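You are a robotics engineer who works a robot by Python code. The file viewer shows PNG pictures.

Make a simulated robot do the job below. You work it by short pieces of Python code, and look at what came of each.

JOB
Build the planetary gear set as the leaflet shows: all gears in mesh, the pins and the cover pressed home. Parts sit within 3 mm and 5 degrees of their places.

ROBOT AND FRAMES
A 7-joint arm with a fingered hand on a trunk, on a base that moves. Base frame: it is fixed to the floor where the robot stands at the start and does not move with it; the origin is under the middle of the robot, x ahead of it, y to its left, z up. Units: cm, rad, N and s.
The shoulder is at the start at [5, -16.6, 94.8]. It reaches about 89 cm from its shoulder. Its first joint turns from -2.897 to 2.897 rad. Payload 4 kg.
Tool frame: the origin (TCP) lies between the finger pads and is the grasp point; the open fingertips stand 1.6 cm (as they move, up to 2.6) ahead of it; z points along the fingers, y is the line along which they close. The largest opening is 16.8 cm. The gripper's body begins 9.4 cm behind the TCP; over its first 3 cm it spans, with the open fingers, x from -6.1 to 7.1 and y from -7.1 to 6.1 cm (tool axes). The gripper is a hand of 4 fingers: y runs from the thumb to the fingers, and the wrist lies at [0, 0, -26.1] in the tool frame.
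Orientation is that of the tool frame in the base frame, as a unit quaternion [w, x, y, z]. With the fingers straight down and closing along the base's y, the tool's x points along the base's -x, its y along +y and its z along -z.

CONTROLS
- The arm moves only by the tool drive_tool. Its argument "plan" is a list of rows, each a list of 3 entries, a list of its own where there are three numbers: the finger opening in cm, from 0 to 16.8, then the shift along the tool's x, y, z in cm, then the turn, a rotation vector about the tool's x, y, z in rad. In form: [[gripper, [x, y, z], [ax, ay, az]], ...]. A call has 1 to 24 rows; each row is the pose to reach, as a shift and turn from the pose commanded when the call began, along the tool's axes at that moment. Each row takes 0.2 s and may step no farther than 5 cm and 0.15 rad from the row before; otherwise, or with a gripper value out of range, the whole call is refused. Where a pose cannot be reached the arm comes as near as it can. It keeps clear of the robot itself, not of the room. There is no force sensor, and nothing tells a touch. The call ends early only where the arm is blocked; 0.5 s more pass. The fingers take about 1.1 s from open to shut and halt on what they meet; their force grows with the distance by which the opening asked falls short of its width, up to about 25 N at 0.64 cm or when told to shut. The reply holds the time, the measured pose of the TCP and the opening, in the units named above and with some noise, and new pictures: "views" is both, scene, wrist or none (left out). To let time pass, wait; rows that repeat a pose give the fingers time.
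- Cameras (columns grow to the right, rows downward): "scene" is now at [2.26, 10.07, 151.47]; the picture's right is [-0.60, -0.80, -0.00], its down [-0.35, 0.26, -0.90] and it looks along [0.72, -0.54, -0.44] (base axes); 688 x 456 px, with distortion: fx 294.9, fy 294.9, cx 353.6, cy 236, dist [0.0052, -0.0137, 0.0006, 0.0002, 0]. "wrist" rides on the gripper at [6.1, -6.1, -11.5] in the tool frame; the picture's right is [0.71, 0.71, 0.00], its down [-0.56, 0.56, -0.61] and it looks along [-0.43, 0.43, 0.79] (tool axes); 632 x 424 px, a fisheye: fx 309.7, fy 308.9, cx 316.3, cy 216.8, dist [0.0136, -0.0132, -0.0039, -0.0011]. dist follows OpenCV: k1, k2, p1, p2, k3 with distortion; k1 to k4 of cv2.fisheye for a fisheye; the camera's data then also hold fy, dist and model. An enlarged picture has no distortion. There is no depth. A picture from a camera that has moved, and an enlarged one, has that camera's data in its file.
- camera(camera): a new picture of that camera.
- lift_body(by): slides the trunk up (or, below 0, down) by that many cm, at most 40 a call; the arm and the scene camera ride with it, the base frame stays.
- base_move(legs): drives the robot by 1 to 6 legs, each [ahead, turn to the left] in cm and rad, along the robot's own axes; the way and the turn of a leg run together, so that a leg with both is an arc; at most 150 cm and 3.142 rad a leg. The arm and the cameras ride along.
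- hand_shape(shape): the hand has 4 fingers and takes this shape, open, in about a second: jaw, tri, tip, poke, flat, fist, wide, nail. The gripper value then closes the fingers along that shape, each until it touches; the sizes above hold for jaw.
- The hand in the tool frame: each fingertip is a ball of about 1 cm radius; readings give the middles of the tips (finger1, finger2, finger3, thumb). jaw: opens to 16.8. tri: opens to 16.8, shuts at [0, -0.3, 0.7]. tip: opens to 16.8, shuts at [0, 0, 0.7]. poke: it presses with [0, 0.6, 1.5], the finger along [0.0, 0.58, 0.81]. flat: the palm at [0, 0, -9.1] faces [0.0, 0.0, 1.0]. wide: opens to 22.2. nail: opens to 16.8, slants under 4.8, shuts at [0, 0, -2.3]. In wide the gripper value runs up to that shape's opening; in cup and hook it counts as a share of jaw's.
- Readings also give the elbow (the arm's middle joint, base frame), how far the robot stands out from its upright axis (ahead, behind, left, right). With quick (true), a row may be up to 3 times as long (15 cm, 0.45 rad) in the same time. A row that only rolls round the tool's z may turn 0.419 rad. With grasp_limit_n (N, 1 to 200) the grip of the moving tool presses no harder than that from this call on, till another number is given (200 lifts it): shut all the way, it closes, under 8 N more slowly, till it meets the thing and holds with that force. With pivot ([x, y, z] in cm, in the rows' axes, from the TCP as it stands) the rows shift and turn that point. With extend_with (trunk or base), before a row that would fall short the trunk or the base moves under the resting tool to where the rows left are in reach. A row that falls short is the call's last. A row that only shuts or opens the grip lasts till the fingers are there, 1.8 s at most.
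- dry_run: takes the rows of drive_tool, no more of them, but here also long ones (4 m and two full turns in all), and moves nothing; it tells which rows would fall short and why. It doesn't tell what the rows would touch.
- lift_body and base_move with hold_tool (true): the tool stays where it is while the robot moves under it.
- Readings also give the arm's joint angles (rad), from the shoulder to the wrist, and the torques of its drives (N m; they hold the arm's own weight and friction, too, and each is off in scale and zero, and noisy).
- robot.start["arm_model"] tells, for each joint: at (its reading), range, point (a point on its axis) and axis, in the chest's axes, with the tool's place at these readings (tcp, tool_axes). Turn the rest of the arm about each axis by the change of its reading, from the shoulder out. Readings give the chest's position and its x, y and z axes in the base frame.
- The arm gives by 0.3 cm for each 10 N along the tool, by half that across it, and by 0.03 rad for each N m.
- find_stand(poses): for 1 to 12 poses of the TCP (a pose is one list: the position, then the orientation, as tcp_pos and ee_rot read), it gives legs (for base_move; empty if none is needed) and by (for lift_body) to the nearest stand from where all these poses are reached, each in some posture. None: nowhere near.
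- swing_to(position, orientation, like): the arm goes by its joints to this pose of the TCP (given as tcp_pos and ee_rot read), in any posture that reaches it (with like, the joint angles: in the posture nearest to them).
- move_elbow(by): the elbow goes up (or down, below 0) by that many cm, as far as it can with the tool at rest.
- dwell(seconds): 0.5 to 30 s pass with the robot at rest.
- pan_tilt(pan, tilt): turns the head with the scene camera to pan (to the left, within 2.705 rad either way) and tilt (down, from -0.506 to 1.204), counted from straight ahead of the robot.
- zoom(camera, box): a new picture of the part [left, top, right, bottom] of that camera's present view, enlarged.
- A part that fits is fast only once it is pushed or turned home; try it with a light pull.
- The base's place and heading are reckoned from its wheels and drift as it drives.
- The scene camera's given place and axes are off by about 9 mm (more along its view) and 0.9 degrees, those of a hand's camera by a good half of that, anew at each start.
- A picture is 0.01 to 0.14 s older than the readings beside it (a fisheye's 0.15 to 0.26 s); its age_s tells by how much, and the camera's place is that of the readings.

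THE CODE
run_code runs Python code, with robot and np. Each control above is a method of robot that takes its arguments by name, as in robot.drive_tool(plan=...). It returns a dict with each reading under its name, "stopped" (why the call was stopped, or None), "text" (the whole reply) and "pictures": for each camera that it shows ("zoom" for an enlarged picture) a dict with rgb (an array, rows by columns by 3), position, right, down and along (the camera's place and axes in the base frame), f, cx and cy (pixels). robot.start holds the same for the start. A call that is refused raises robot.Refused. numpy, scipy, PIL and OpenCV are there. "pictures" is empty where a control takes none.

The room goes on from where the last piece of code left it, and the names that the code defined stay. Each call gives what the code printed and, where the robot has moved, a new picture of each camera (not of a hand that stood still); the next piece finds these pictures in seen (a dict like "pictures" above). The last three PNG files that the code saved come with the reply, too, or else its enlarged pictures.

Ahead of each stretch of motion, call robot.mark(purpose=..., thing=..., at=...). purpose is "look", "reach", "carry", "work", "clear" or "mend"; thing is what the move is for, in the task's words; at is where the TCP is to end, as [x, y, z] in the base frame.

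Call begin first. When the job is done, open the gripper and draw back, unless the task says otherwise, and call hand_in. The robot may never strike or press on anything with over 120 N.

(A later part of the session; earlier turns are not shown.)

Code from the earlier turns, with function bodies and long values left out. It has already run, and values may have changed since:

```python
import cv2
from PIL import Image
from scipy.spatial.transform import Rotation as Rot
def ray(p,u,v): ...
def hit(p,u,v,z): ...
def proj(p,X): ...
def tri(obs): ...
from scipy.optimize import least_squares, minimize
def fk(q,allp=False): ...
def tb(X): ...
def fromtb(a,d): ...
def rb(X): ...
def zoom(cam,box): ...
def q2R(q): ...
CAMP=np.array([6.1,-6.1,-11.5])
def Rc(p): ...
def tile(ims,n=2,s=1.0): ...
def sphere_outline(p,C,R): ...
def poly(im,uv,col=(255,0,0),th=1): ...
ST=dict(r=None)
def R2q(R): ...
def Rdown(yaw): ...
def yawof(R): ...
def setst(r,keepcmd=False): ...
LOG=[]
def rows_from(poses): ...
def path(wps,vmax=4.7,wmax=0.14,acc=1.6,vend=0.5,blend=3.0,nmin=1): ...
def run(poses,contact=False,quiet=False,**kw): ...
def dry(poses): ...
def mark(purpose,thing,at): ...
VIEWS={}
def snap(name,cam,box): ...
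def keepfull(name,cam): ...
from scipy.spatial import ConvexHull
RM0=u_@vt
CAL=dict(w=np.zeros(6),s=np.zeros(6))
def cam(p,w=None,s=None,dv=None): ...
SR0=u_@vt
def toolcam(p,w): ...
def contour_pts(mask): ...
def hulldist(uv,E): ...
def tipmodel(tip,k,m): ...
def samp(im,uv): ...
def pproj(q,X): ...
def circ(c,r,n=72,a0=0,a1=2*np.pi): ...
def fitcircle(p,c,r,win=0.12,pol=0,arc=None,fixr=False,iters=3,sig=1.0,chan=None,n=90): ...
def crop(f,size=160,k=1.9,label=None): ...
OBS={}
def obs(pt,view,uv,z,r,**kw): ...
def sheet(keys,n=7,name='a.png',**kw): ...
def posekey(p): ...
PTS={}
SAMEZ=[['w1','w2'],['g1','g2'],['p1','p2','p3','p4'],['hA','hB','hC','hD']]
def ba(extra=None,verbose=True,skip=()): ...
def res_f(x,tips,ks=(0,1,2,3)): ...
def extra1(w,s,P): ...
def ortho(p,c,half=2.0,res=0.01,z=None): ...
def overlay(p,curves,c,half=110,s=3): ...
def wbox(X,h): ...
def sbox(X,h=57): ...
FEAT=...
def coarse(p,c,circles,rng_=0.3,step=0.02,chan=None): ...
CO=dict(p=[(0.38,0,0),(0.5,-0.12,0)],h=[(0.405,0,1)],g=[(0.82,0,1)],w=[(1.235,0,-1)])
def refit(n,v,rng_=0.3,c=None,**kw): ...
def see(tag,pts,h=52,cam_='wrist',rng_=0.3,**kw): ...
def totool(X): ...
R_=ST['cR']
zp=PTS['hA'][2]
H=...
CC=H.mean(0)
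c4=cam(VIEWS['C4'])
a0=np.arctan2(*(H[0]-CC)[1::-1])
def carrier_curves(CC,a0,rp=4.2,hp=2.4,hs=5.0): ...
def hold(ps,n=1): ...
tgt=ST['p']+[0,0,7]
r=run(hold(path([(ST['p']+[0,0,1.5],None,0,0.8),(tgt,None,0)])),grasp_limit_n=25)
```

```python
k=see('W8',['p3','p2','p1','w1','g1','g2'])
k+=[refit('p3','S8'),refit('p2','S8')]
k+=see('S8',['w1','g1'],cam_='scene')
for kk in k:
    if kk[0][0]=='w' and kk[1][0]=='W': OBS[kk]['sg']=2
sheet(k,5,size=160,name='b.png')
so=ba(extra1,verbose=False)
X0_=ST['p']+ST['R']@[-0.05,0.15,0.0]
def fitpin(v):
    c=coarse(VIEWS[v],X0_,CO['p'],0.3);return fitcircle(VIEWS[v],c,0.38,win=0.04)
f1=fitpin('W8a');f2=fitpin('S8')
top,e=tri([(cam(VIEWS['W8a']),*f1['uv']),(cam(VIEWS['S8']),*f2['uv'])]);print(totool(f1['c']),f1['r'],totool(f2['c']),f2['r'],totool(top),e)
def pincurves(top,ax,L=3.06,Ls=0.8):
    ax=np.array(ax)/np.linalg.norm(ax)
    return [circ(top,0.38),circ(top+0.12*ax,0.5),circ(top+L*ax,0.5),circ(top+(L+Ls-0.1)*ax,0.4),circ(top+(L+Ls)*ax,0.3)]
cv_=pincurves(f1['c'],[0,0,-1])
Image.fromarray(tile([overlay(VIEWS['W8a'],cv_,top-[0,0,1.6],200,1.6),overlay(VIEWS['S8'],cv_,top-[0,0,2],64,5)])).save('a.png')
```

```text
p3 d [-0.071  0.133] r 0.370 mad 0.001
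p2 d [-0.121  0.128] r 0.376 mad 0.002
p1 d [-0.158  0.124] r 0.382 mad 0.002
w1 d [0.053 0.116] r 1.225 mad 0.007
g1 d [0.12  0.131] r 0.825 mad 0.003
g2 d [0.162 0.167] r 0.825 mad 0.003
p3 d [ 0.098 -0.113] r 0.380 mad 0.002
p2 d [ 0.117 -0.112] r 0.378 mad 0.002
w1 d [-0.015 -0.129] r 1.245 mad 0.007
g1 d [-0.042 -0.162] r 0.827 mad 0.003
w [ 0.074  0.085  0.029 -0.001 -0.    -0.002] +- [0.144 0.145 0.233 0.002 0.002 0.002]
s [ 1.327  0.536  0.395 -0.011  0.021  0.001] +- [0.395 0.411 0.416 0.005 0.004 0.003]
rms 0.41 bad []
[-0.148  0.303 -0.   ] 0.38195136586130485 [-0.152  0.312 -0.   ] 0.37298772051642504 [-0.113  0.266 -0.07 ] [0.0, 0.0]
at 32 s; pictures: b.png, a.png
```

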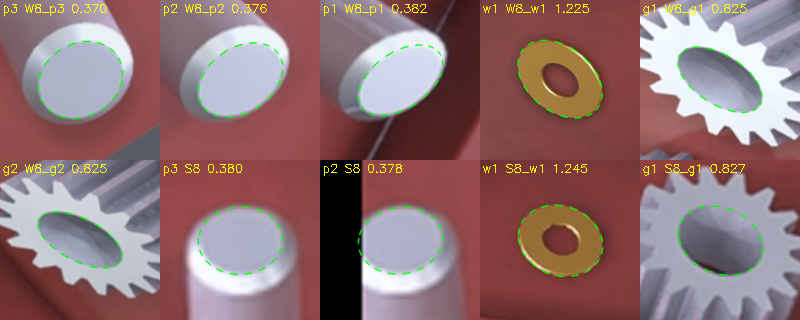

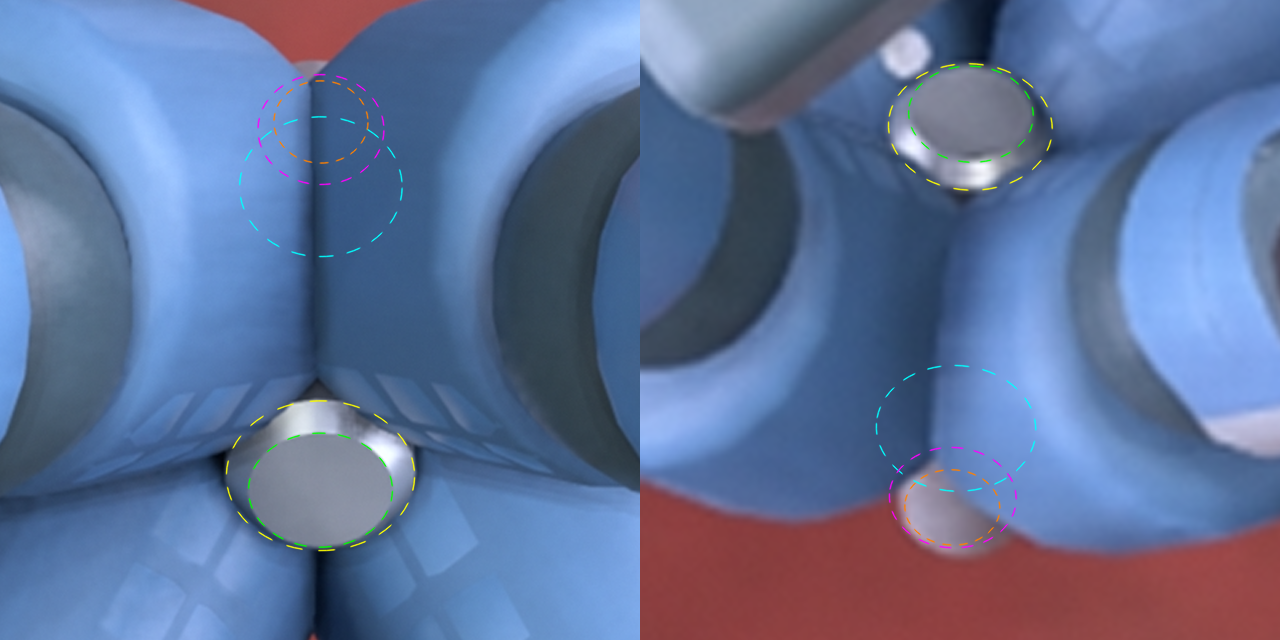

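```python
for v in ['WT4','W5a','W6_p4','W7a','W8a']:
    p_=VIEWS[v];Rg=Rc(p_)@RM0.T;tg=p_['position']-Rg@CAMP
    print(v,'tcp',p_['tp'],'from cam',tg,'diff',tg-p_['tp'],'rot diff',Rot.from_matrix(Rg@p_['tR'].T).as_rotvec().round(4),'dv',p_.get('dv',np.zeros(6)).round(3), p_.get('st',{}) and p_['st'].get('chest position'))
for v in ['C4','C5','S6','S7','S8']:
    p_=VIEWS[v];print(v,p_['position'],Rot.from_matrix(Rc(p_)@SR0.T).as_rotvec().round(4),p_.get('dv',np.zeros(6)).round(4))
for cp_,cR_,r_ in LOG:
    Rch=np.array(r_['chest axes']).T;X,R=fk(np.array(r_['joint angles']));print('cmd',cp_,'read',r_['tcp_pos'],'fk',Rch@X+r_['chest position'],'fk rel',X,r_['trunk travel left (down, up)'],r_['robot x, y, heading'])
```

```text
WT4 tcp [150.4  -29.75 113.53] from cam [150.268 -29.653 113.405] diff [-0.132  0.097 -0.125] rot diff [-0.001 -0.    -0.001] dv [ 0.002 -0.001 -0.006  0.    -0.    -0.001] {}
W5a tcp [206.96 -57.76  97.93] from cam [206.871 -57.591  97.773] diff [-0.089  0.169 -0.157] rot diff [0.    0.003 0.002] dv [-0.004 -0.006 -0.02  -0.     0.001  0.   ] [187.74, -3.84, 109.56]
W6_p4 tcp [207.01 -57.04  89.37] from cam [207.086 -56.812  89.21 ] diff [ 0.076  0.228 -0.16 ] rot diff [0.    0.001 0.001] dv [-0.026  0.048 -0.036  0.001 -0.    -0.   ] [187.87, -3.81, 109.28]
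W7a tcp [207.17 -56.91  89.41] from cam [207.069 -56.751  89.218] diff [-0.101  0.159 -0.192] rot diff [-0.001  0.001  0.   ] dv [0. 0. 0. 0. 0. 0.] [187.86, -3.81, 109.28]
W8a tcp [207.05 -56.95  96.06] from cam [207.014 -57.039  96.119] diff [-0.036 -0.089  0.059] rot diff [0.001 0.001 0.001] dv [ 0.027 -0.038  0.096 -0.     0.     0.001] [187.87, -3.82, 109.28]
C4 [205.13  -8.18 155.05] [0. 0. 0.] [ 0.013  0.003  0.032 -0.    -0.     0.   ]
C5 [205.16  -8.23 155.01] [ 0.     0.    -0.001] [0. 0. 0. 0. 0. 0.]
S6 [205.14  -8.21 154.78] [ 0.     0.    -0.001] [0. 0. 0. 0. 0. 0.]
S7 [205.14  -8.2  154.78] [ 0.     0.    -0.001] [0. 0. 0. 0. 0. 0.]
S8 [205.15  -8.22 154.78] [ 0.     0.    -0.001] [-0.012 -0.002 -0.032  0.     0.    -0.   ]
cmd [207.1 -57.6  98. ] read [206.96, -57.76, 97.93] fk [206.821 -57.88   97.7  ] fk rel [ 52.072  23.943 -11.845] [-58.1, 0.9] [187.92, -3.82, -1.661]
cmd [207.11  -57.03   89.203] read [207.0, -57.03, 89.38] fk [207.097 -57.023  89.122] fk rel [ 51.233  24.012 -20.155] [-58.1, 0.9] [187.92, -3.83, -1.661]
cmd [207.097 -57.093  89.276] read [207.17, -56.91, 89.41] fk [207.116 -57.074  89.047] fk rel [ 51.281  24.046 -20.23 ] [-58.1, 0.9] [187.92, -3.83, -1.661]
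cmd [207.17 -56.91  96.41] read [207.05, -56.95, 96.06] fk [207.041 -57.143  95.93 ] fk rel [ 51.349  23.966 -13.343] [-58.1, 0.9] [187.92, -3.83, -1.661]
at 32 s; pictures: none, as the robot has not moved
```

```python
def fusepose(p_,tp,tR,cp=None,cR=None):
    u_,_,vt=np.linalg.svd(Rc(p_)@RM0.T);Rg=u_@vt;tg=p_['position']-Rg@CAMP
    Ps=[tp,tg]+([cp] if cp is not None else []);Rs=[tR,Rg]+([cR] if cR is not None else [])
    return np.mean(Ps,0),Rot.from_matrix(np.array(Rs)).mean().as_matrix()
NP={}
for k_,p_ in VIEWS.items():
    if 'pid' not in p_: p_['pid']=tuple(np.round(p_['tp'],2))
    if p_['cam']=='wrist' and not p_.get('fused'): p_['tp'],p_['tR']=fusepose(p_,p_['tp'],p_['tR']);p_['fused']=True
    p_.pop('dv',None)
def posekey(p): return (p['cam'],)+p['pid']
def cam(p,w=None,s=None,dv=None):
    q=dict(p);dv=DV.get(posekey(p),np.zeros(6)) if dv is None else dv
    if p['cam']=='wrist':
        w=CAL['w'] if w is None else w
        tR=Rot.from_rotvec(dv[3:]).as_matrix()@p['tR'];tp=p['tp']+dv[:3]
        R=tR@Rot.from_rotvec(w[3:]).as_matrix()@RM0;q['position']=tp+tR@(CAMP+w[:3]);q['TP']=tp;q['TR']=tR
    else:
        s=CAL['s'] if s is None else s
        R=Rot.from_rotvec(s[3:]+dv[3:]).as_matrix()@SR0;q['position']=p['position']+s[:3]+dv[:3]
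    q['right'],q['down'],q['along']=R.T
    return q
DV={}
def snap(name,cam_,box):
    p=zoom(cam_,box);p['cam']=cam_;p['tips']=ST['tips'].copy();p['st']=dict(ST['r']);p['pid']=tuple(np.round(ST['p'],2));p['cp']=ST['cp'].copy();p['cR']=ST['cR'].copy()
    p['tp'],p['tR']=fusepose(p,ST['p'],ST['R']) if cam_=='wrist' else (ST['p'].copy(),ST['R'].copy());p['fused']=True
    VIEWS[name]=p;return p
def wbox(X,h):
    q=cam(dict(VIEWS['W5'],tp=ST['p'],tR=ST['R']),dv=np.zeros(6));u,v=proj(q,X)[0]
    u=np.clip(u,h,632-h);v=np.clip(v,h,424-h);return [u-h,v-h,u+h,v+h]
from scipy.sparse import lil_matrix
def ba(extra=extra1,verbose=True,skip=()):
    keys=[k for k in OBS if k not in skip];names=sorted({k[0] for k in keys});pk=sorted({posekey(OBS[k]['p']) for k in keys})
    X0=np.array([PTS[n] if n in PTS else np.mean([OBS[k]['c'] for k in keys if k[0]==n],0) for n in names])
    x0=np.r_[CAL['w'],CAL['s'],np.concatenate([DV.get(q,np.zeros(6)) for q in pk]),X0.ravel()]
    def unpack(x): return x[:6],x[6:12],x[12:12+6*len(pk)].reshape(-1,6),x[12+6*len(pk):].reshape(-1,3)
    I=np.array([names.index(k[0]) for k in keys]);Jv=np.array([pk.index(posekey(OBS[k]['p'])) for k in keys])
    rep=[next(OBS[k]['p'] for k in keys if posekey(OBS[k]['p'])==q) for q in pk]
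    nrm=np.array([(lambda d:d[:2]/d[2])(Rc(OBS[k]['p']).T@ray(OBS[k]['p'],*OBS[k]['uv'])[1]) for k in keys])
    sg=np.array([np.hypot(0.4/OBS[k]['p']['f'],0.006/OBS[k]['dist'])*OBS[k].get('sg',1) for k in keys])*(1+(nrm**2).sum(1))**0.5
    isw=np.array([q[0]=='wrist' for q in pk]);sdv=np.array([[0.08]*3+[0.001]*3 if a else [0.03]*3+[0.0006]*3 for a in isw])
    TP=np.array([p_['tp'] if a else p_['position'] for p_,a in zip(rep,isw)]);TR=np.array([p_['tR'] for p_ in rep])
    def f(x):
        w,s,dv,X=unpack(x)
        tR=Rot.from_rotvec(dv[:,3:]).as_matrix()@TR
        Rr=np.where(isw[:,None,None],tR@(Rot.from_rotvec(w[3:]).as_matrix()@RM0),Rot.from_rotvec(s[3:]+dv[:,3:]).as_matrix()@SR0)
        Pp=TP+dv[:,:3]+np.where(isw[:,None],tR@(CAMP+w[:3]),s[:3])
        c=np.einsum('nij,ni->nj',Rr[Jv],X[I]-Pp[Jv]);e=(c[:,:2]/c[:,2:]-nrm)/sg[:,None]
        out=[e.ravel(),w[:3]/0.4,w[3:]/0.007,s[:3]/0.9,s[3:]/0.015,(dv/sdv).ravel(),((X-X0)/10).ravel()]
        for g in SAMEZ:
            z=np.array([X[names.index(n),2] for n in g if n in names])
            if len(z)>1: out.append((z-z.mean())/0.01)
        if extra: out.append(extra(w,s,dict(zip(names,X))))
        return np.concatenate(out)
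    so=least_squares(f,x0,loss='soft_l1',f_scale=2,x_scale='jac',max_nfev=30);w,s,dv,X=unpack(so.x)
    CAL['w'],CAL['s']=w,s;DV.update(dict(zip(pk,dv)))
    sd=np.sqrt(np.diag(np.linalg.inv(so.jac.T@so.jac)));sX=unpack(sd)[3]
    PTS.update(dict(zip(names,X)))
    print('w',w.round(4),'+-',sd[:6].round(3),'s',s.round(4))
    e=so.fun[:2*len(keys)].reshape(-1,2);print('rms',np.sqrt((e**2).mean()).round(2),'bad',[(k,v.round(1)) for k,v in zip(keys,e) if np.abs(v).max()>2.5])
    if verbose:
        for q,d in list(zip(pk,dv)): print(q[0],np.array(q[1:]),d[:3].round(3),d[3:].round(4))
        for n,x,s_ in zip(names,X,sX): print(n,x,'+-',s_.round(2),[float(round(OBS[k]['r']/OBS[k]['dist']*np.linalg.norm(x-cam(OBS[k]['p'])['position']),3)) for k in keys if k[0]==n])
    return so
so=ba()
for v in ['W5a','W6_p4','W8a']: print(v,cam(VIEWS[v])['TP'])
def run(poses,quiet=False,**kw):
    i=0
    while i<len(poses):
        rem=len(poses)-i;k=rem if rem<=24 else int(np.ceil(rem/np.ceil(rem/24)))
        ch=poses[i:i+k];i+=k
        r=robot.drive_tool(plan=rows_from(ch),**kw)
        ST['cp'],ST['cR'],ST['g']=np.array(ch[-1][0],float),ch[-1][1],ch[-1][2]
        bad=r['stopped'] is not None or 'short' in r['text']
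        setst(r,keepcmd=True)
        err=ST['p']-ST['cp'];er=Rot.from_matrix(ST['R']@ST['cR'].T).as_rotvec()
        LOG.append((ST['cp'].copy(),ST['cR'].copy(),dict(ST['r'])))
        if bad:
            print('!!',r['stopped'],r['text']);setst(r);raise RuntimeError('stopped')
    if not quiet: print('t',r['clock'],'tcp',ST['p'],'err',err.round(2),'rot err',er.round(3),'tilt',ST['R'][:2,2].round(3),'yaw %.3f'%yawof(ST['R']),'grip',r['grip_width'],'rows',len(poses),'tq',r['joint torques'])
    return r
def sync(v):
    q=cam(VIEWS[v]);print('sync',(q['TP']-ST['cp']).round(3),Rot.from_matrix(q['TR']@ST['cR'].T).as_rotvec().round(4));ST['cp']=q['TP'].copy();ST['cR']=q['TR'].copy()
sync('W8a')
def totool(X,v=None):
    if v is None: return ST['cR'].T@(np.array(X)-ST['cp'])
    q=cam(VIEWS[v]);return q['TR'].T@(np.array(X)-q['TP'])
f1=fitpin('W8a');f2=fitpin('S8');top,e=tri([(cam(VIEWS['W8a']),*f1['uv']),(cam(VIEWS['S8']),*f2['uv'])]);print(totool(f1['c']),f1['r'],totool(f2['c']),f2['r'],totool(top),e)
```

```text
w [ 0.07   0.091  0.049 -0.     0.002 -0.001] +- [0.147 0.146 0.234 0.002 0.002 0.002] s [ 0.881  0.797  0.759 -0.01   0.017  0.003]
rms 0.3 bad []
scene [150.4  -29.75 113.53] [0.011 0.008 0.006] [ 0.    -0.     0.001]
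scene [207.05 -56.95  96.06] [-0.01  -0.007 -0.005] [-0.     0.    -0.001]
wrist [150.4  -29.75 113.53] [ 0.009 -0.004 -0.009] [ 0. -0. -0.]
wrist [206.96 -57.76  97.93] [ 0.027 -0.058  0.014] [-0. -0. -0.]
wrist [207.01 -57.04  89.37] [-0.081  0.003 -0.041] [0. 0. 0.]
wrist [207.05 -56.95  96.06] [0.031 0.053 0.03 ] [0.    0.    0.001]
g1 [184.306 -56.029  87.225] +- [0.09 0.16 0.26] [0.815, 0.772, 0.827, 0.834, 0.833, 0.826]
g2 [178.746 -60.303  87.225] +- [0.1  0.15 0.26] [0.801, 0.777, 0.82, 0.833, 0.833]
hA [138.367 -46.437  87.351] +- [0.13 0.19 0.3 ] [0.405, 0.408]
hB [142.04  -50.748  87.351] +- [0.13 0.19 0.3 ] [0.401, 0.403]
hC [137.705 -54.426  87.351] +- [0.13 0.19 0.3 ] [0.411]
hD [134.024 -50.117  87.351] +- [0.14 0.2  0.3 ] [0.405]
p1 [223.375 -58.273  89.192] +- [0.14 0.22 0.27] [0.386, 0.398, 0.379, 0.387]
p2 [217.959 -57.871  89.188] +- [0.11 0.21 0.27] [0.383, 0.376, 0.38, 0.378]
p3 [212.516 -57.454  89.189] +- [0.09 0.2  0.27] [0.386, 0.375, 0.375, 0.38]
p4 [207.072 -57.034  89.188] +- [0.08 0.19 0.27] [0.391, 0.375, 0.379]
w1 [193.081 -55.008  85.342] +- [0.08 0.17 0.27] [1.236, 1.236, 1.233, 1.24, 1.238, 1.244]
w2 [174.986 -67.034  85.344] +- [0.11 0.15 0.27] [1.228, 1.242, 1.23, 1.254]
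W5a [206.942 -57.733  97.865]
W6_p4 [206.967 -56.923  89.249]
W8a [207.064 -56.942  96.12 ]
sync [0.014 0.008 0.06 ] [0.    0.001 0.001]
[-0.086  0.209  0.06 ] 0.3788854506006794 [-0.086  0.15   0.06 ] 0.37222181485702066 [-0.349  0.474  0.552] [0.0, 0.0]
at 32 s; pictures: none, as the robot has not moved
```

```python
PIN=dict(top=np.array([-0.086,0.21,0.06]),bot=np.array([-0.09,0.15,3.95]))
Rg=Rdown(0.80);tgt=PTS['hC']-Rg@(PIN['bot']*[1,1,0])+[0,0,9]
mark('carry','pin',tgt)
ps=hold(path([(ST['cp']+[-8,0.5,2.5],None,0),(tgt+[8,0,2.5],Rg,0),(tgt,Rg,0)],blend=6))
r=run(ps)
k=see('W9',['hA','hB','hC','hD'],rng_=0.5);k+=see('S9',['hA','hB','hC','hD'],cam_='scene',rng_=0.3)
sheet(k,4,size=200,name='b.png')
snap('S9','scene',sbox(tgt-[0,0,5],45));Image.fromarray(tile([VIEWS['S9']['rgb']],1,1.5)).save('a.png')
```

```text
t 36.8 tcp [137.91 -54.99  96.52] err [ 0.25 -0.73  0.17] rot err [ 0.     0.004 -0.001] tilt [-0.004  0.   ] yaw 0.799 grip 0.74 rows 19 tq [-0.16, -0.24, -11.77, -9.17, 0.15, 0.09, 0.11]
hA d [ 0.094 -0.155] r 0.409 mad 0.002
hB d [ 0.08  -0.113] r 0.410 mad 0.001
hC d [ 0.144 -0.096] r 0.411 mad 0.001
hD d [ 0.167 -0.132] r 0.410 mad 0.001
hA d [ 0.008 -0.041] r 0.407 mad 0.004
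hB d [ 0.001 -0.03 ] r 0.406 mad 0.004
hC d [-0.008 -0.055] r 0.408 mad 0.005
hD d [ 0.001 -0.055] r 0.404 mad 0.005
at 37 s; pictures: scene, wrist, b.png, a.png
```

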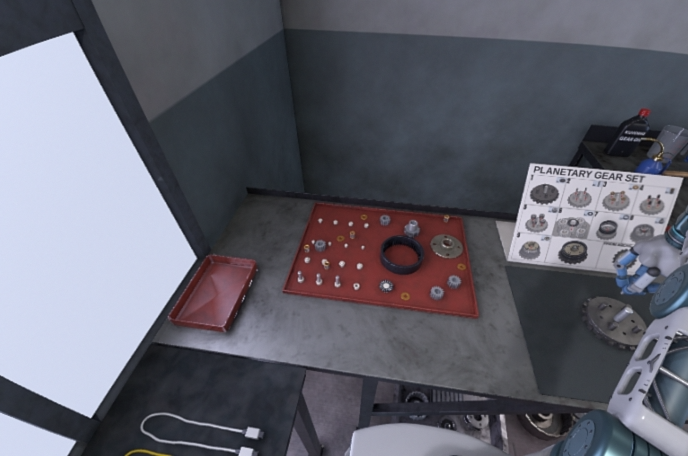

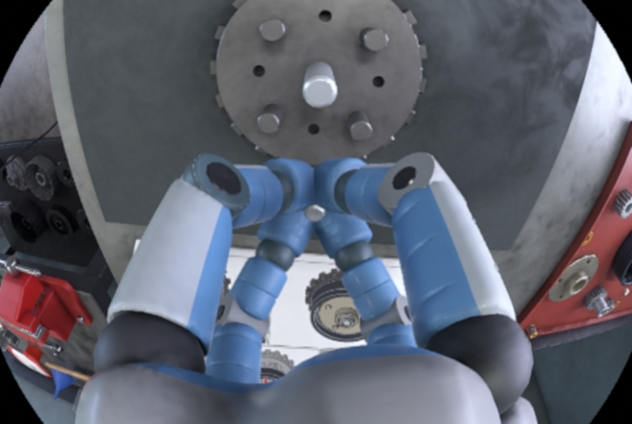

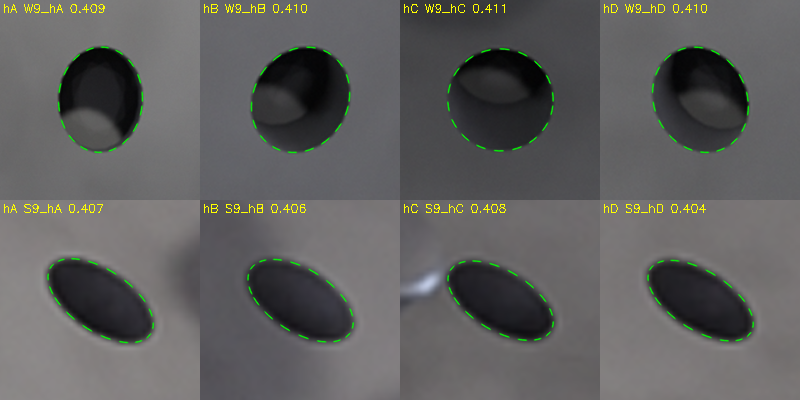

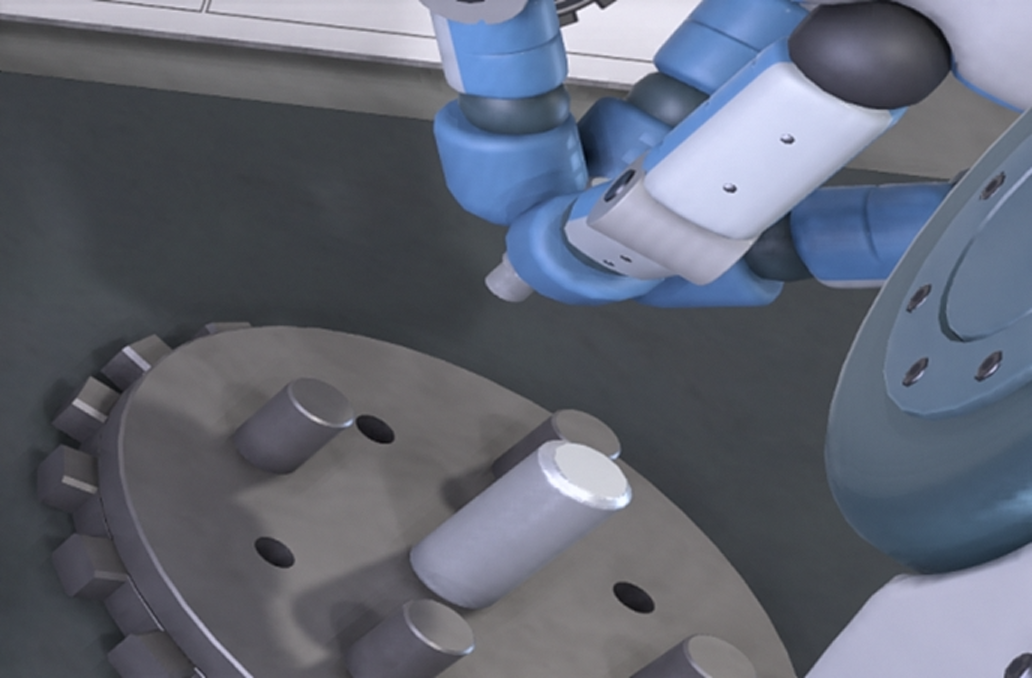

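```python
so=ba()
q=cam(VIEWS['W9_hC']);print('actual',q['TP'],q['TR'][:2,2],yawof(q['TR']),'cmd',ST['cp'])
ST['cR']=Rot.from_rotvec([0,0,0.0095]).as_matrix()@ST['cR'];ST['cp']=q['TP'].copy()
snap('W9top','wrist',wbox(q['TP']-[0,0,1.5],55));snap('S9b','scene',sbox(q['TP']-[0,0,3],25))
def toworld(x,v): q=cam(VIEWS[v]);return q['TP']+q['TR']@np.array(x)
X0_=toworld(PIN['top'],'W9top');f1=fitpin('W9top');print(totool(f1['c'],'W9top'),f1['r'])
bot=toworld(PIN['bot'],'W9top');cv_=pincurves(f1['c'],bot-f1['c'],3.06,0.83)
Image.fromarray(tile([overlay(VIEWS['W9top'],cv_,bot+[0,0,0.5],80,4),overlay(VIEWS['S9b'],cv_,bot+[0,0,0.5],64,5)])).save('a.png')
```

```text
w [ 0.025  0.114  0.057  0.     0.003 -0.001] +- [0.114 0.115 0.235 0.002 0.001 0.001] s [ 0.536  0.671  0.842 -0.008  0.013  0.005]
rms 0.32 bad []
scene [137.91 -54.99  96.52] [-0.002  0.004 -0.   ] [ 0.  0. -0.]
scene [150.4  -29.75 113.53] [0.011 0.006 0.006] [-0.     0.     0.001]
scene [207.05 -56.95  96.06] [-0.009 -0.01  -0.005] [-0.    -0.    -0.001]
wrist [137.91 -54.99  96.52] [-0.053  0.042  0.017] [ 0.  0. -0.]
wrist [150.4  -29.75 113.53] [ 0.045 -0.062 -0.016] [-0. -0. -0.]
wrist [206.96 -57.76  97.93] [ 0.032 -0.056  0.011] [-0.    -0.001 -0.   ]
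wrist [207.01 -57.04  89.37] [-0.072  0.013 -0.046] [0.    0.001 0.   ]
wrist [207.05 -56.95  96.06] [0.038 0.056 0.028] [0.    0.    0.001]
g1 [184.325 -56.056  87.21 ] +- [0.08 0.14 0.25] [0.815, 0.771, 0.826, 0.833, 0.832, 0.825]
g2 [178.781 -60.326  87.208] +- [0.08 0.14 0.25] [0.8, 0.776, 0.819, 0.832, 0.833]
hA [138.41  -46.581  87.226] +- [0.08 0.15 0.25] [0.404, 0.409, 0.412, 0.406]
hB [142.091 -50.877  87.23 ] +- [0.08 0.15 0.25] [0.401, 0.403, 0.412, 0.405]
hC [137.793 -54.558  87.23 ] +- [0.08 0.15 0.25] [0.41, 0.413, 0.407]
hD [134.112 -50.261  87.23 ] +- [0.09 0.15 0.25] [0.404, 0.413, 0.404]
p1 [223.395 -58.307  89.159] +- [0.11 0.17 0.25] [0.386, 0.398, 0.38, 0.387]
p2 [217.97  -57.905  89.155] +- [0.09 0.16 0.25] [0.383, 0.377, 0.381, 0.378]
p3 [212.52  -57.488  89.156] +- [0.08 0.16 0.25] [0.387, 0.376, 0.375, 0.38]
p4 [207.07  -57.068  89.155] +- [0.08 0.16 0.25] [0.391, 0.375, 0.38]
w1 [193.09  -55.032  85.329] +- [0.08 0.14 0.25] [1.235, 1.235, 1.232, 1.239, 1.237, 1.243]
w2 [175.055 -67.038  85.331] +- [0.09 0.14 0.25] [1.226, 1.241, 1.228, 1.252]
actual [137.857 -54.926  96.496] [-0.004  0.002] 0.7999474641152364 cmd [137.661 -54.257  96.351]
[-0.149  0.229  0.06 ] 0.377826907600603
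at 37 s; pictures: a.png
```

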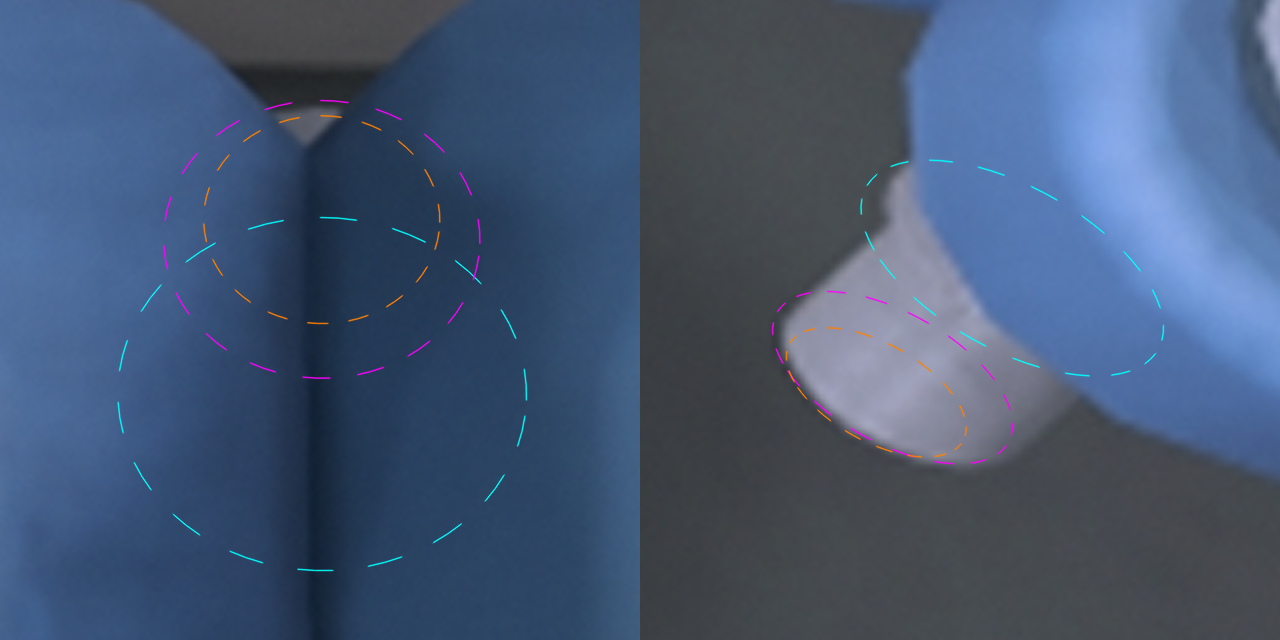

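```python
def isblue(v): return (v[...,2]-v[...,0]>38)&(v[...,2]>1.35*v[...,0])
def hullfit(views,gen,x0,win=6,iters=3,occ=isblue,prior=None,pol=0,step=2.0,sig=0.8):
    """gen(x)->3D points of a convex body; fits its outline. Returns x, edge points"""
    x=np.array(x0,float);qs=[cam(VIEWS[v]) for v in views];ims=[cv2.GaussianBlur(VIEWS[v]['rgb'].astype(np.float32),(0,0),sig) for v in views]
    for it in range(iters):
        Es=[];w=win if it==0 else max(2.5,win*0.5)
        for q,im in zip(qs,ims):
            uv=proj(q,gen(x));h=ConvexHull(uv);V=uv[np.r_[h.vertices,h.vertices[0]]];S=np.r_[0,np.cumsum(np.linalg.norm(np.diff(V,axis=0),axis=1))]
            s=np.arange(0,S[-1],step);P=np.c_[np.interp(s,S,V[:,0]),np.interp(s,S,V[:,1])];T=np.roll(P,-1,0)-np.roll(P,1,0);T/=np.linalg.norm(T,axis=1)[:,None];N=np.c_[T[:,1],-T[:,0]]
            o=np.linspace(-w,w,31);v=samp(im,P[:,None]+o[None,:,None]*N[:,None]);g=np.gradient(v,axis=1)/(o[1]-o[0])
            sc=np.linalg.norm(g,axis=2) if pol==0 else pol*g.mean(2);k=sc[:,1:-1].argmax(1)+1;i=np.arange(len(P))
            a,b,d=sc[i,k-1],sc[i,k],sc[i,k+1];off=np.clip(0.5*(a-d)/np.minimum(a-2*b+d,-1e-9),-1,1);oo=o[k]+off*(o[1]-o[0]);E=P+oo[:,None]*N
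            chk=samp(im,E[:,None]+np.array([-3,0,3])[None,:,None]*N[:,None])
            ok=(b>3)&(k>1)&(k<29)&(E[:,0]>1)&(E[:,1]>1)&(E[:,0]<im.shape[1]-2)&(E[:,1]<im.shape[0]-2)
            if occ is not None: ok&=~occ(chk).any(1)
            Es.append(E[ok])
        def f(x):
            X=gen(x);out=[hulldist(proj(q,X),E) for q,E in zip(qs,Es) if len(E)]
            if prior is not None: out.append(prior(x))
            return np.concatenate(out)
        so=least_squares(f,x,loss='cauchy',f_scale=0.7,diff_step=None,x_scale=0.05);x=so.x
    return x,Es,so
def showfit(views,gen,x,Es,c,half=70,s=4.5):
    ims=[]
    for v,E in zip(views,Es):
        p_=VIEWS[v];q=cam(p_);uv0=proj(q,c)[0];M=np.array([[s,0,s*(half-uv0[0])],[0,s,s*(half-uv0[1])]],float)
        im=cv2.warpAffine(p_['rgb'],M,(int(2*half*s),)*2,flags=cv2.INTER_CUBIC);uv=proj(q,gen(x));h=ConvexHull(uv);poly(im,uv[np.r_[h.vertices,h.vertices[0]]]*s+M[:,2],(0,255,0))
        for e in E: cv2.circle(im,tuple(int(round(a)) for a in e*s+M[:,2]),1,(255,0,0),-1)
        ims.append(im)
    return tile(ims,len(ims))
def spigot(x): c=np.array(x[:3]);return np.r_[circ(c,0.3,36),circ(c+[0,0,0.1],0.4,36),circ(c+[0,0,0.85],0.4,36)]
vs=['W9top','S9b']
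x,Es,so=hullfit(vs,spigot,bot,prior=lambda x:np.array([(x[2]-bot[2])/0.05]))
print(x-bot,totool(x,'W9top'),[len(E) for E in Es])
Image.fromarray(showfit(vs,spigot,x,Es,bot)).save('a.png')
```

```text
[-0.101 -0.039 -0.056] [-0.189  0.105  4.006] [9, 55]
at 37 s; pictures: a.png
```

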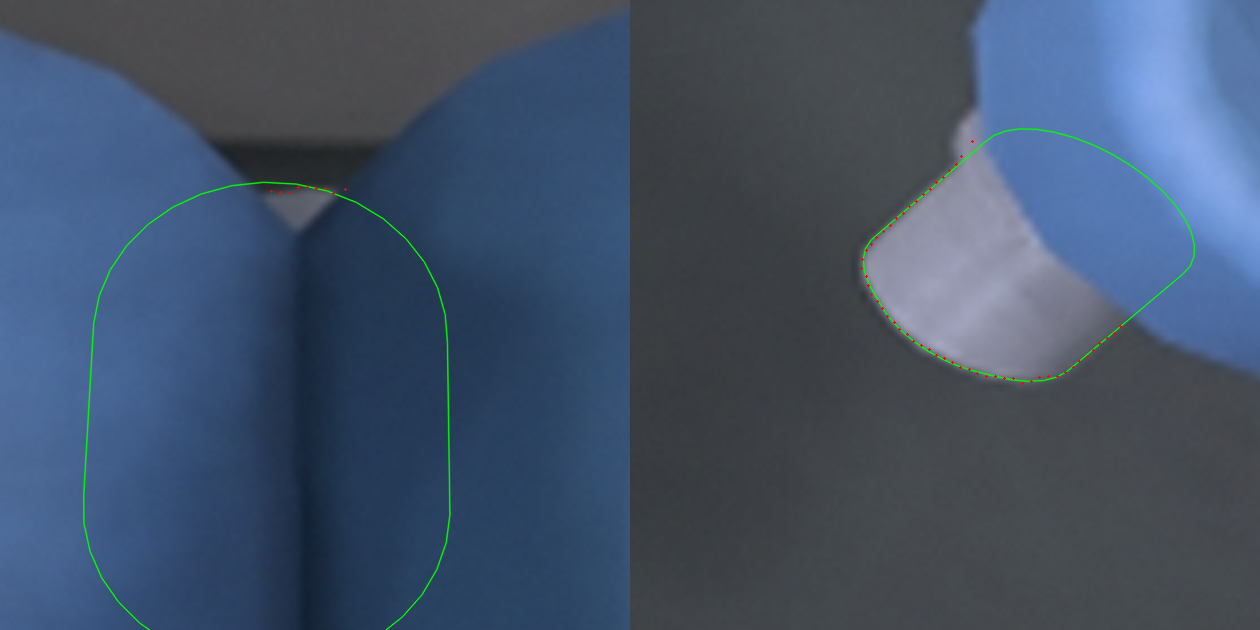

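```python
def intool(v,wv,name):
    """copy of view v with its camera expressed in the tool frame of wrist view wv (z flipped to stay right-handed is not needed)"""
    q=cam(VIEWS[v]);t=cam(VIEWS[wv]);p_=dict(VIEWS[v]);p_['cam']='fixed';R=t['TR'].T@Rc(q);p_['right'],p_['down'],p_['along']=R.T;p_['position']=t['TR'].T@(q['position']-t['TP']);VIEWS[name]=p_;return name
_cam=cam
def cam(p,w=None,s=None,dv=None): return p if p['cam']=='fixed' else _cam(p,w,s,dv)
vs=[intool('W8a','W8a','t1'),intool('S8','W8a','t2'),intool('W9top','W9top','t3'),intool('S9b','W9top','t4')]
def spigotT(x): c=np.array(x[:3]);return np.r_[circ(c,0.3,36),circ(c-[0,0,0.1],0.4,36),circ(c-[0,0,0.85],0.4,36)]
x,Es,so=hullfit(vs,spigotT,[-0.12,0.14,3.95],prior=lambda x:np.array([(x[2]-3.95)/0.1]))
print(x,[len(E) for E in Es])
Image.fromarray(showfit(vs,spigotT,x,Es,x,half=45,s=4)).save('a.png')
for v in ('t1','t2','t3'):
    c=coarse(VIEWS[v],[-0.15,0.23,0.06],[(0.38,0,0),(0.5,0.12,0)],0.2);f=fitcircle(VIEWS[v],c,0.38,win=0.04);print(v,f['c'],f['r'])
```

```text
[-0.147  0.11   3.976] [10, 16, 6, 56]
t1 [-0.111  0.221  0.06 ] 0.3784962805343702
t2 [-0.125  0.152  0.06 ] 0.3726553240230781
t3 [-0.149  0.23   0.06 ] 0.377813456808322
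at 37 s; pictures: a.png
```

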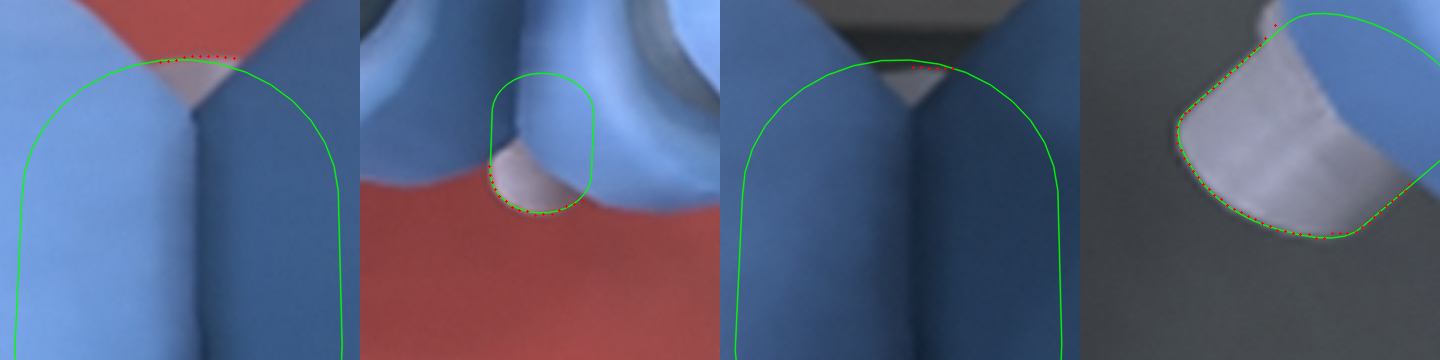

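```python
PIN=dict(top=np.array([-0.149,0.23,0.06]),bot=np.array([-0.15,0.125,3.97]))
ST['aR']=cam(VIEWS['W9top'])['TR']
def upright(R,ax):
    """least turn of R that brings the tool-frame axis ax straight down"""
    a=R@(np.array(ax)/np.linalg.norm(ax));v=np.cross(a,[0,0,-1.]);return Rot.from_rotvec(v).as_matrix()@R
def cmdR(Ract): return Ract@ST['aR'].T@ST['cR']
Ra=upright(ST['aR'],PIN['bot']-PIN['top']);tgt=PTS['hC']+[0,0,0.45]-Ra@PIN['bot'];print(tgt,Ra[:2,2])
mark('carry','pin',tgt)
r=run(hold(path([(tgt+[0,0,2],cmdR(Ra),0),(tgt,None,0,1.0)],blend=1)))
print(r['fingertips'])
k=see('W10',['hA','hB','hD'],rng_=0.3);k+=see('S10',['hA','hB','hC','hD'],cam_='scene',rng_=0.2)
sheet(k,4,size=200,name='b.png')
snap('S10','scene',sbox(PTS['hC']+[0,0,1],25));snap('W10top','wrist',wbox(tgt-[0,0,1.5],55));Image.fromarray(tile([VIEWS['S10']['rgb'],VIEWS['W10top']['rgb']])).save('a.png')
```

```text
[137.73  -54.29   91.645] [ 0.019 -0.019]
t 38.4 tcp [137.71 -54.23  91.78] err [-0.02  0.06  0.13] rot err [-0.003  0.007 -0.006] tilt [ 0.016 -0.023] yaw 0.804 grip 0.66 rows 5 tq [0.72, -0.59, -12.15, -8.97, 0.03, -0.01, 0.15]
[[1.07, -0.03, 0.44], [-0.01, 1.29, 0.59], [-1.19, 0.03, 0.59], [0.0, -1.05, 0.63]]
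hA d [ 0.009 -0.112] r 0.415 mad 0.001
hB d [ 0.02  -0.134] r 0.415 mad 0.002
hD d [-0.01  -0.126] r 0.416 mad 0.001
hA d [ 0.009 -0.042] r 0.405 mad 0.004
hB d [-0.006 -0.037] r 0.407 mad 0.006
hC d [ 0.019 -0.03 ] r 0.404 mad 0.009
hD d [-0.004 -0.044] r 0.405 mad 0.004
at 38 s; pictures: scene, wrist, b.png, a.png
```

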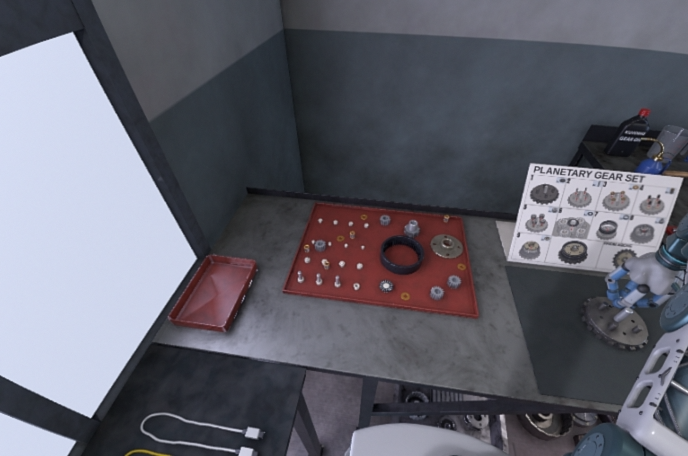

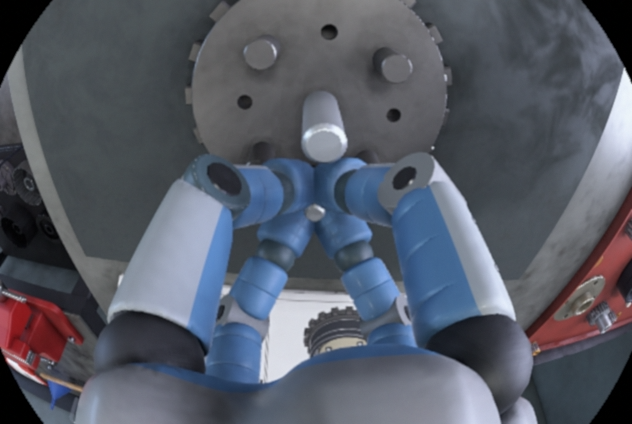

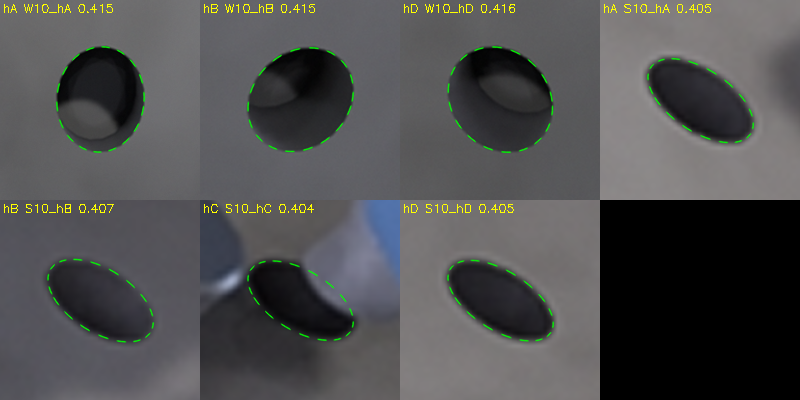

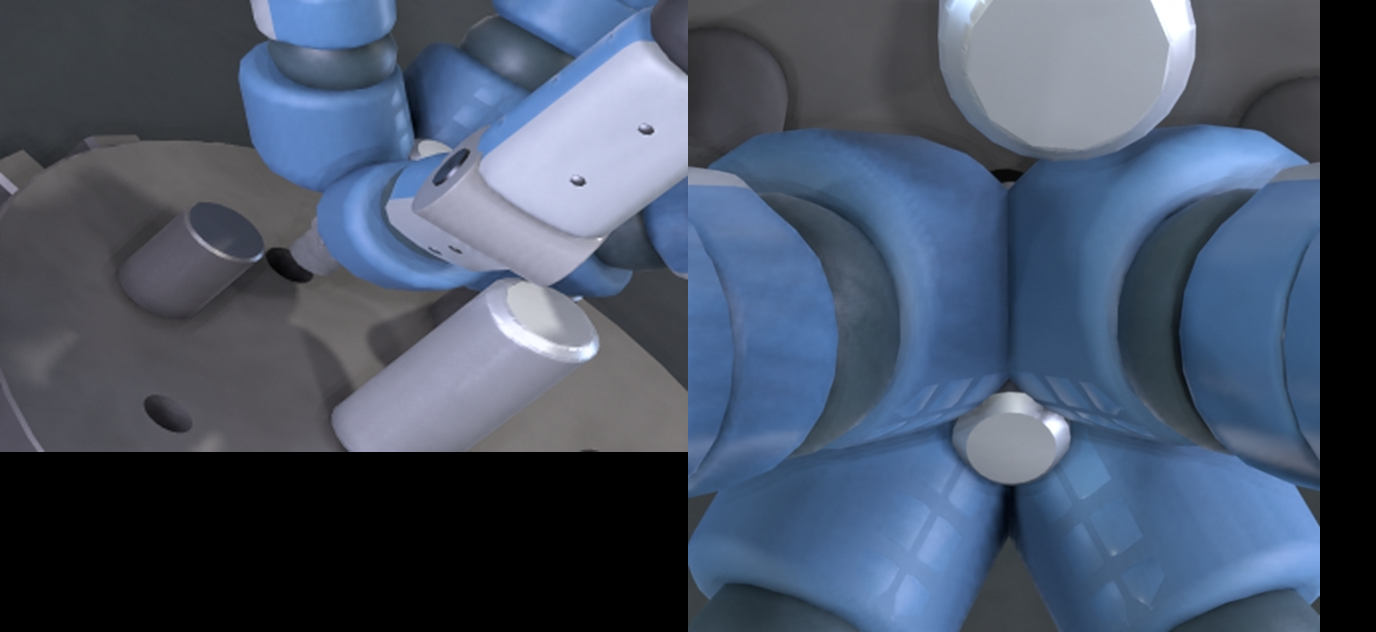

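```python
OBS.pop(('hC','S10_hC'))
def localize(keys,verbose=True):
    """pose correction of one view from known points"""
    p0=OBS[keys[0]]['p'];w_=p0['cam']=='wrist';sdv=np.array([0.08]*3+[0.001]*3 if w_ else [0.03]*3+[0.0006]*3)
    def f(dv):
        out=[(proj(cam(OBS[k]['p'],dv=dv),PTS[k[0]])[0]-OBS[k]['uv'])/np.hypot(0.4,0.006*OBS[k]['p']['f']/OBS[k]['dist'])/OBS[k].get('sg',1) for k in keys]
        return np.r_[np.concatenate(out),dv/sdv]
    so=least_squares(f,np.zeros(6),loss='soft_l1',f_scale=2,x_scale=sdv);DV[posekey(p0)]=so.x
    if verbose: print('loc',p0['cam'],so.x[:3].round(3),so.x[3:].round(4),'res',so.fun[:-6].round(1))
    return so
so=ba(verbose=False)
q=cam(VIEWS['W10top']);print('actual',q['TP'],q['TR'][:2,2],yawof(q['TR']),'cmd',ST['cp'],'diff',q['TP']-ST['cp'])
b_=toworld(PIN['bot'],'W10top');print('bot-hole (wrist)',b_-PTS['hC'])
X0_=toworld(PIN['top'],'W10top');f1=fitpin('W10top');print(totool(f1['c'],'W10top'),f1['r'])
x,Es,so=hullfit(['S10'],spigot,b_,prior=lambda x:np.array([(x[2]-b_[2])/0.001]),win=5);print('scene',x-PTS['hC'])
Image.fromarray(tile([showfit(['S10'],spigot,x,Es,b_,half=60,s=5),overlay(VIEWS['W10top'],[circ(PTS['hC'],0.41),circ(b_+[0,0,0.1],0.4)],b_,60,5)])).save('a.png')
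```

```text
w [ 0.042  0.089  0.044  0.     0.003 -0.002] +- [0.107 0.109 0.234 0.002 0.001 0.001] s [ 0.531  0.692  0.862 -0.008  0.014  0.006]
rms 0.31 bad []
actual [137.73  -54.094  91.715] [ 0.017 -0.024] 0.8053904507433761 cmd [137.73  -54.29   91.645] diff [0.    0.195 0.07 ]
bot-hole (wrist) [-0.003  0.188  0.481]
[-0.132  0.203  0.059] 0.38174303967960543
scene [-0.011  0.212  0.481]
at 38 s; pictures: a.png
```

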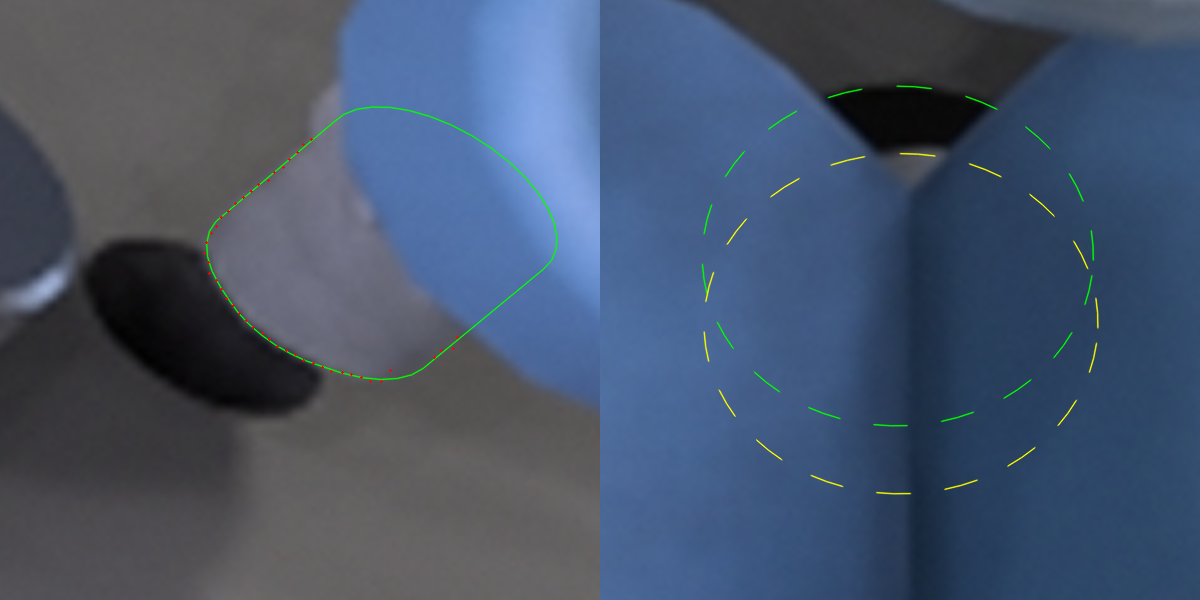

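```python
def rel(d,g=None,R=None): return (ST['cp']+np.array(d,float),ST['cR'] if R is None else R,ST['g'] if g is None else g)
def quiet_see(*a,**k):
    import io,contextlib
    with contextlib.redirect_stdout(io.StringIO()): return see(*a,**k)
def pincheck(tag,hole,refs,show=True):
    k=quiet_see('W'+tag,refs,rng_=0.3);k2=quiet_see('S'+tag,refs,cam_='scene',rng_=0.2)
    k=[a for a in k if OBS[a]['mad']<0.004 and abs(OBS[a]['r']-FEAT[a[0]]['r'])<0.02];k2g=[a for a in k2 if OBS[a]['mad']<0.008 and abs(OBS[a]['r']-FEAT[a[0]]['r'])<0.02]
    localize(k)
    if k2g: localize(k2g)
    for a in list(OBS):
        if a[1].startswith(('W'+tag+'_','S'+tag+'_')): OBS.pop(a)
    snap('S'+tag,'scene',sbox(PTS[hole]+[0,0,1],25));v='W'+tag+'top';snap(v,'wrist',wbox(ST['p']-[0,0,1.5],55))
    q=cam(VIEWS[v]);ST['aR']=q['TR'];ST['ap']=q['TP'];print('actual',q['TP'],q['TR'][:2,2],'diff to cmd',q['TP']-ST['cp'])
    b_=toworld(PIN['bot'],v);print('bot-hole (wrist)',b_-PTS[hole])
    c=coarse(VIEWS[v],toworld(PIN['top'],v),CO['p'],0.4);f1=fitcircle(VIEWS[v],c,0.38,win=0.04);print('top in tool',totool(f1['c'],v),round(f1['r'],3))
    x,Es,so=hullfit(['S'+tag],spigot,b_,prior=lambda x:np.array([(x[2]-b_[2])/0.001]),win=5);print('scene',x-PTS[hole])
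    if show: Image.fromarray(tile([showfit(['S'+tag],spigot,x,Es,b_,half=75,s=4),overlay(VIEWS[v],[circ(PTS[hole],0.41),circ(b_+[0,0,0.1],0.4),circ(f1['c'],0.38)],b_+[0,0,2],200,1.5)])).save('a.png')
    return b_-PTS[hole],x-PTS[hole]
mark('carry','pin',ST['cp']+[0,-0.2,-0.35])
r=run(hold([rel([0.005,-0.2,-0.35])],1))
pincheck('11','hC',['hA','hB','hD'])
```

```text
t 39.3 tcp [137.77 -54.39  91.35] err [0.03 0.1  0.05] rot err [-0.003  0.007 -0.006] tilt [ 0.016 -0.023] yaw 0.804 grip 0.73 rows 2 tq [0.36, -0.6, -12.09, -8.89, 0.05, -0.07, 0.13]
loc wrist [-0.049 -0.039  0.084] [-0.     0.     0.001] res [-0.5 -0.2  0.4 -0.3  0.2  0.5]
loc scene [-0.     0.004 -0.   ] [ 0. -0. -0.] res [ 0.4  0.1 -0.3 -0.3 -0.1  0.2]
actual [137.735 -54.363  91.384] [ 0.017 -0.023] diff to cmd [-0.     0.126  0.088]
bot-hole (wrist) [ 0.    -0.077  0.149]
top in tool [-0.132  0.209  0.059] 0.382
scene [ 0.02  -0.057  0.149]
at 39 s; pictures: scene, wrist, a.png
```

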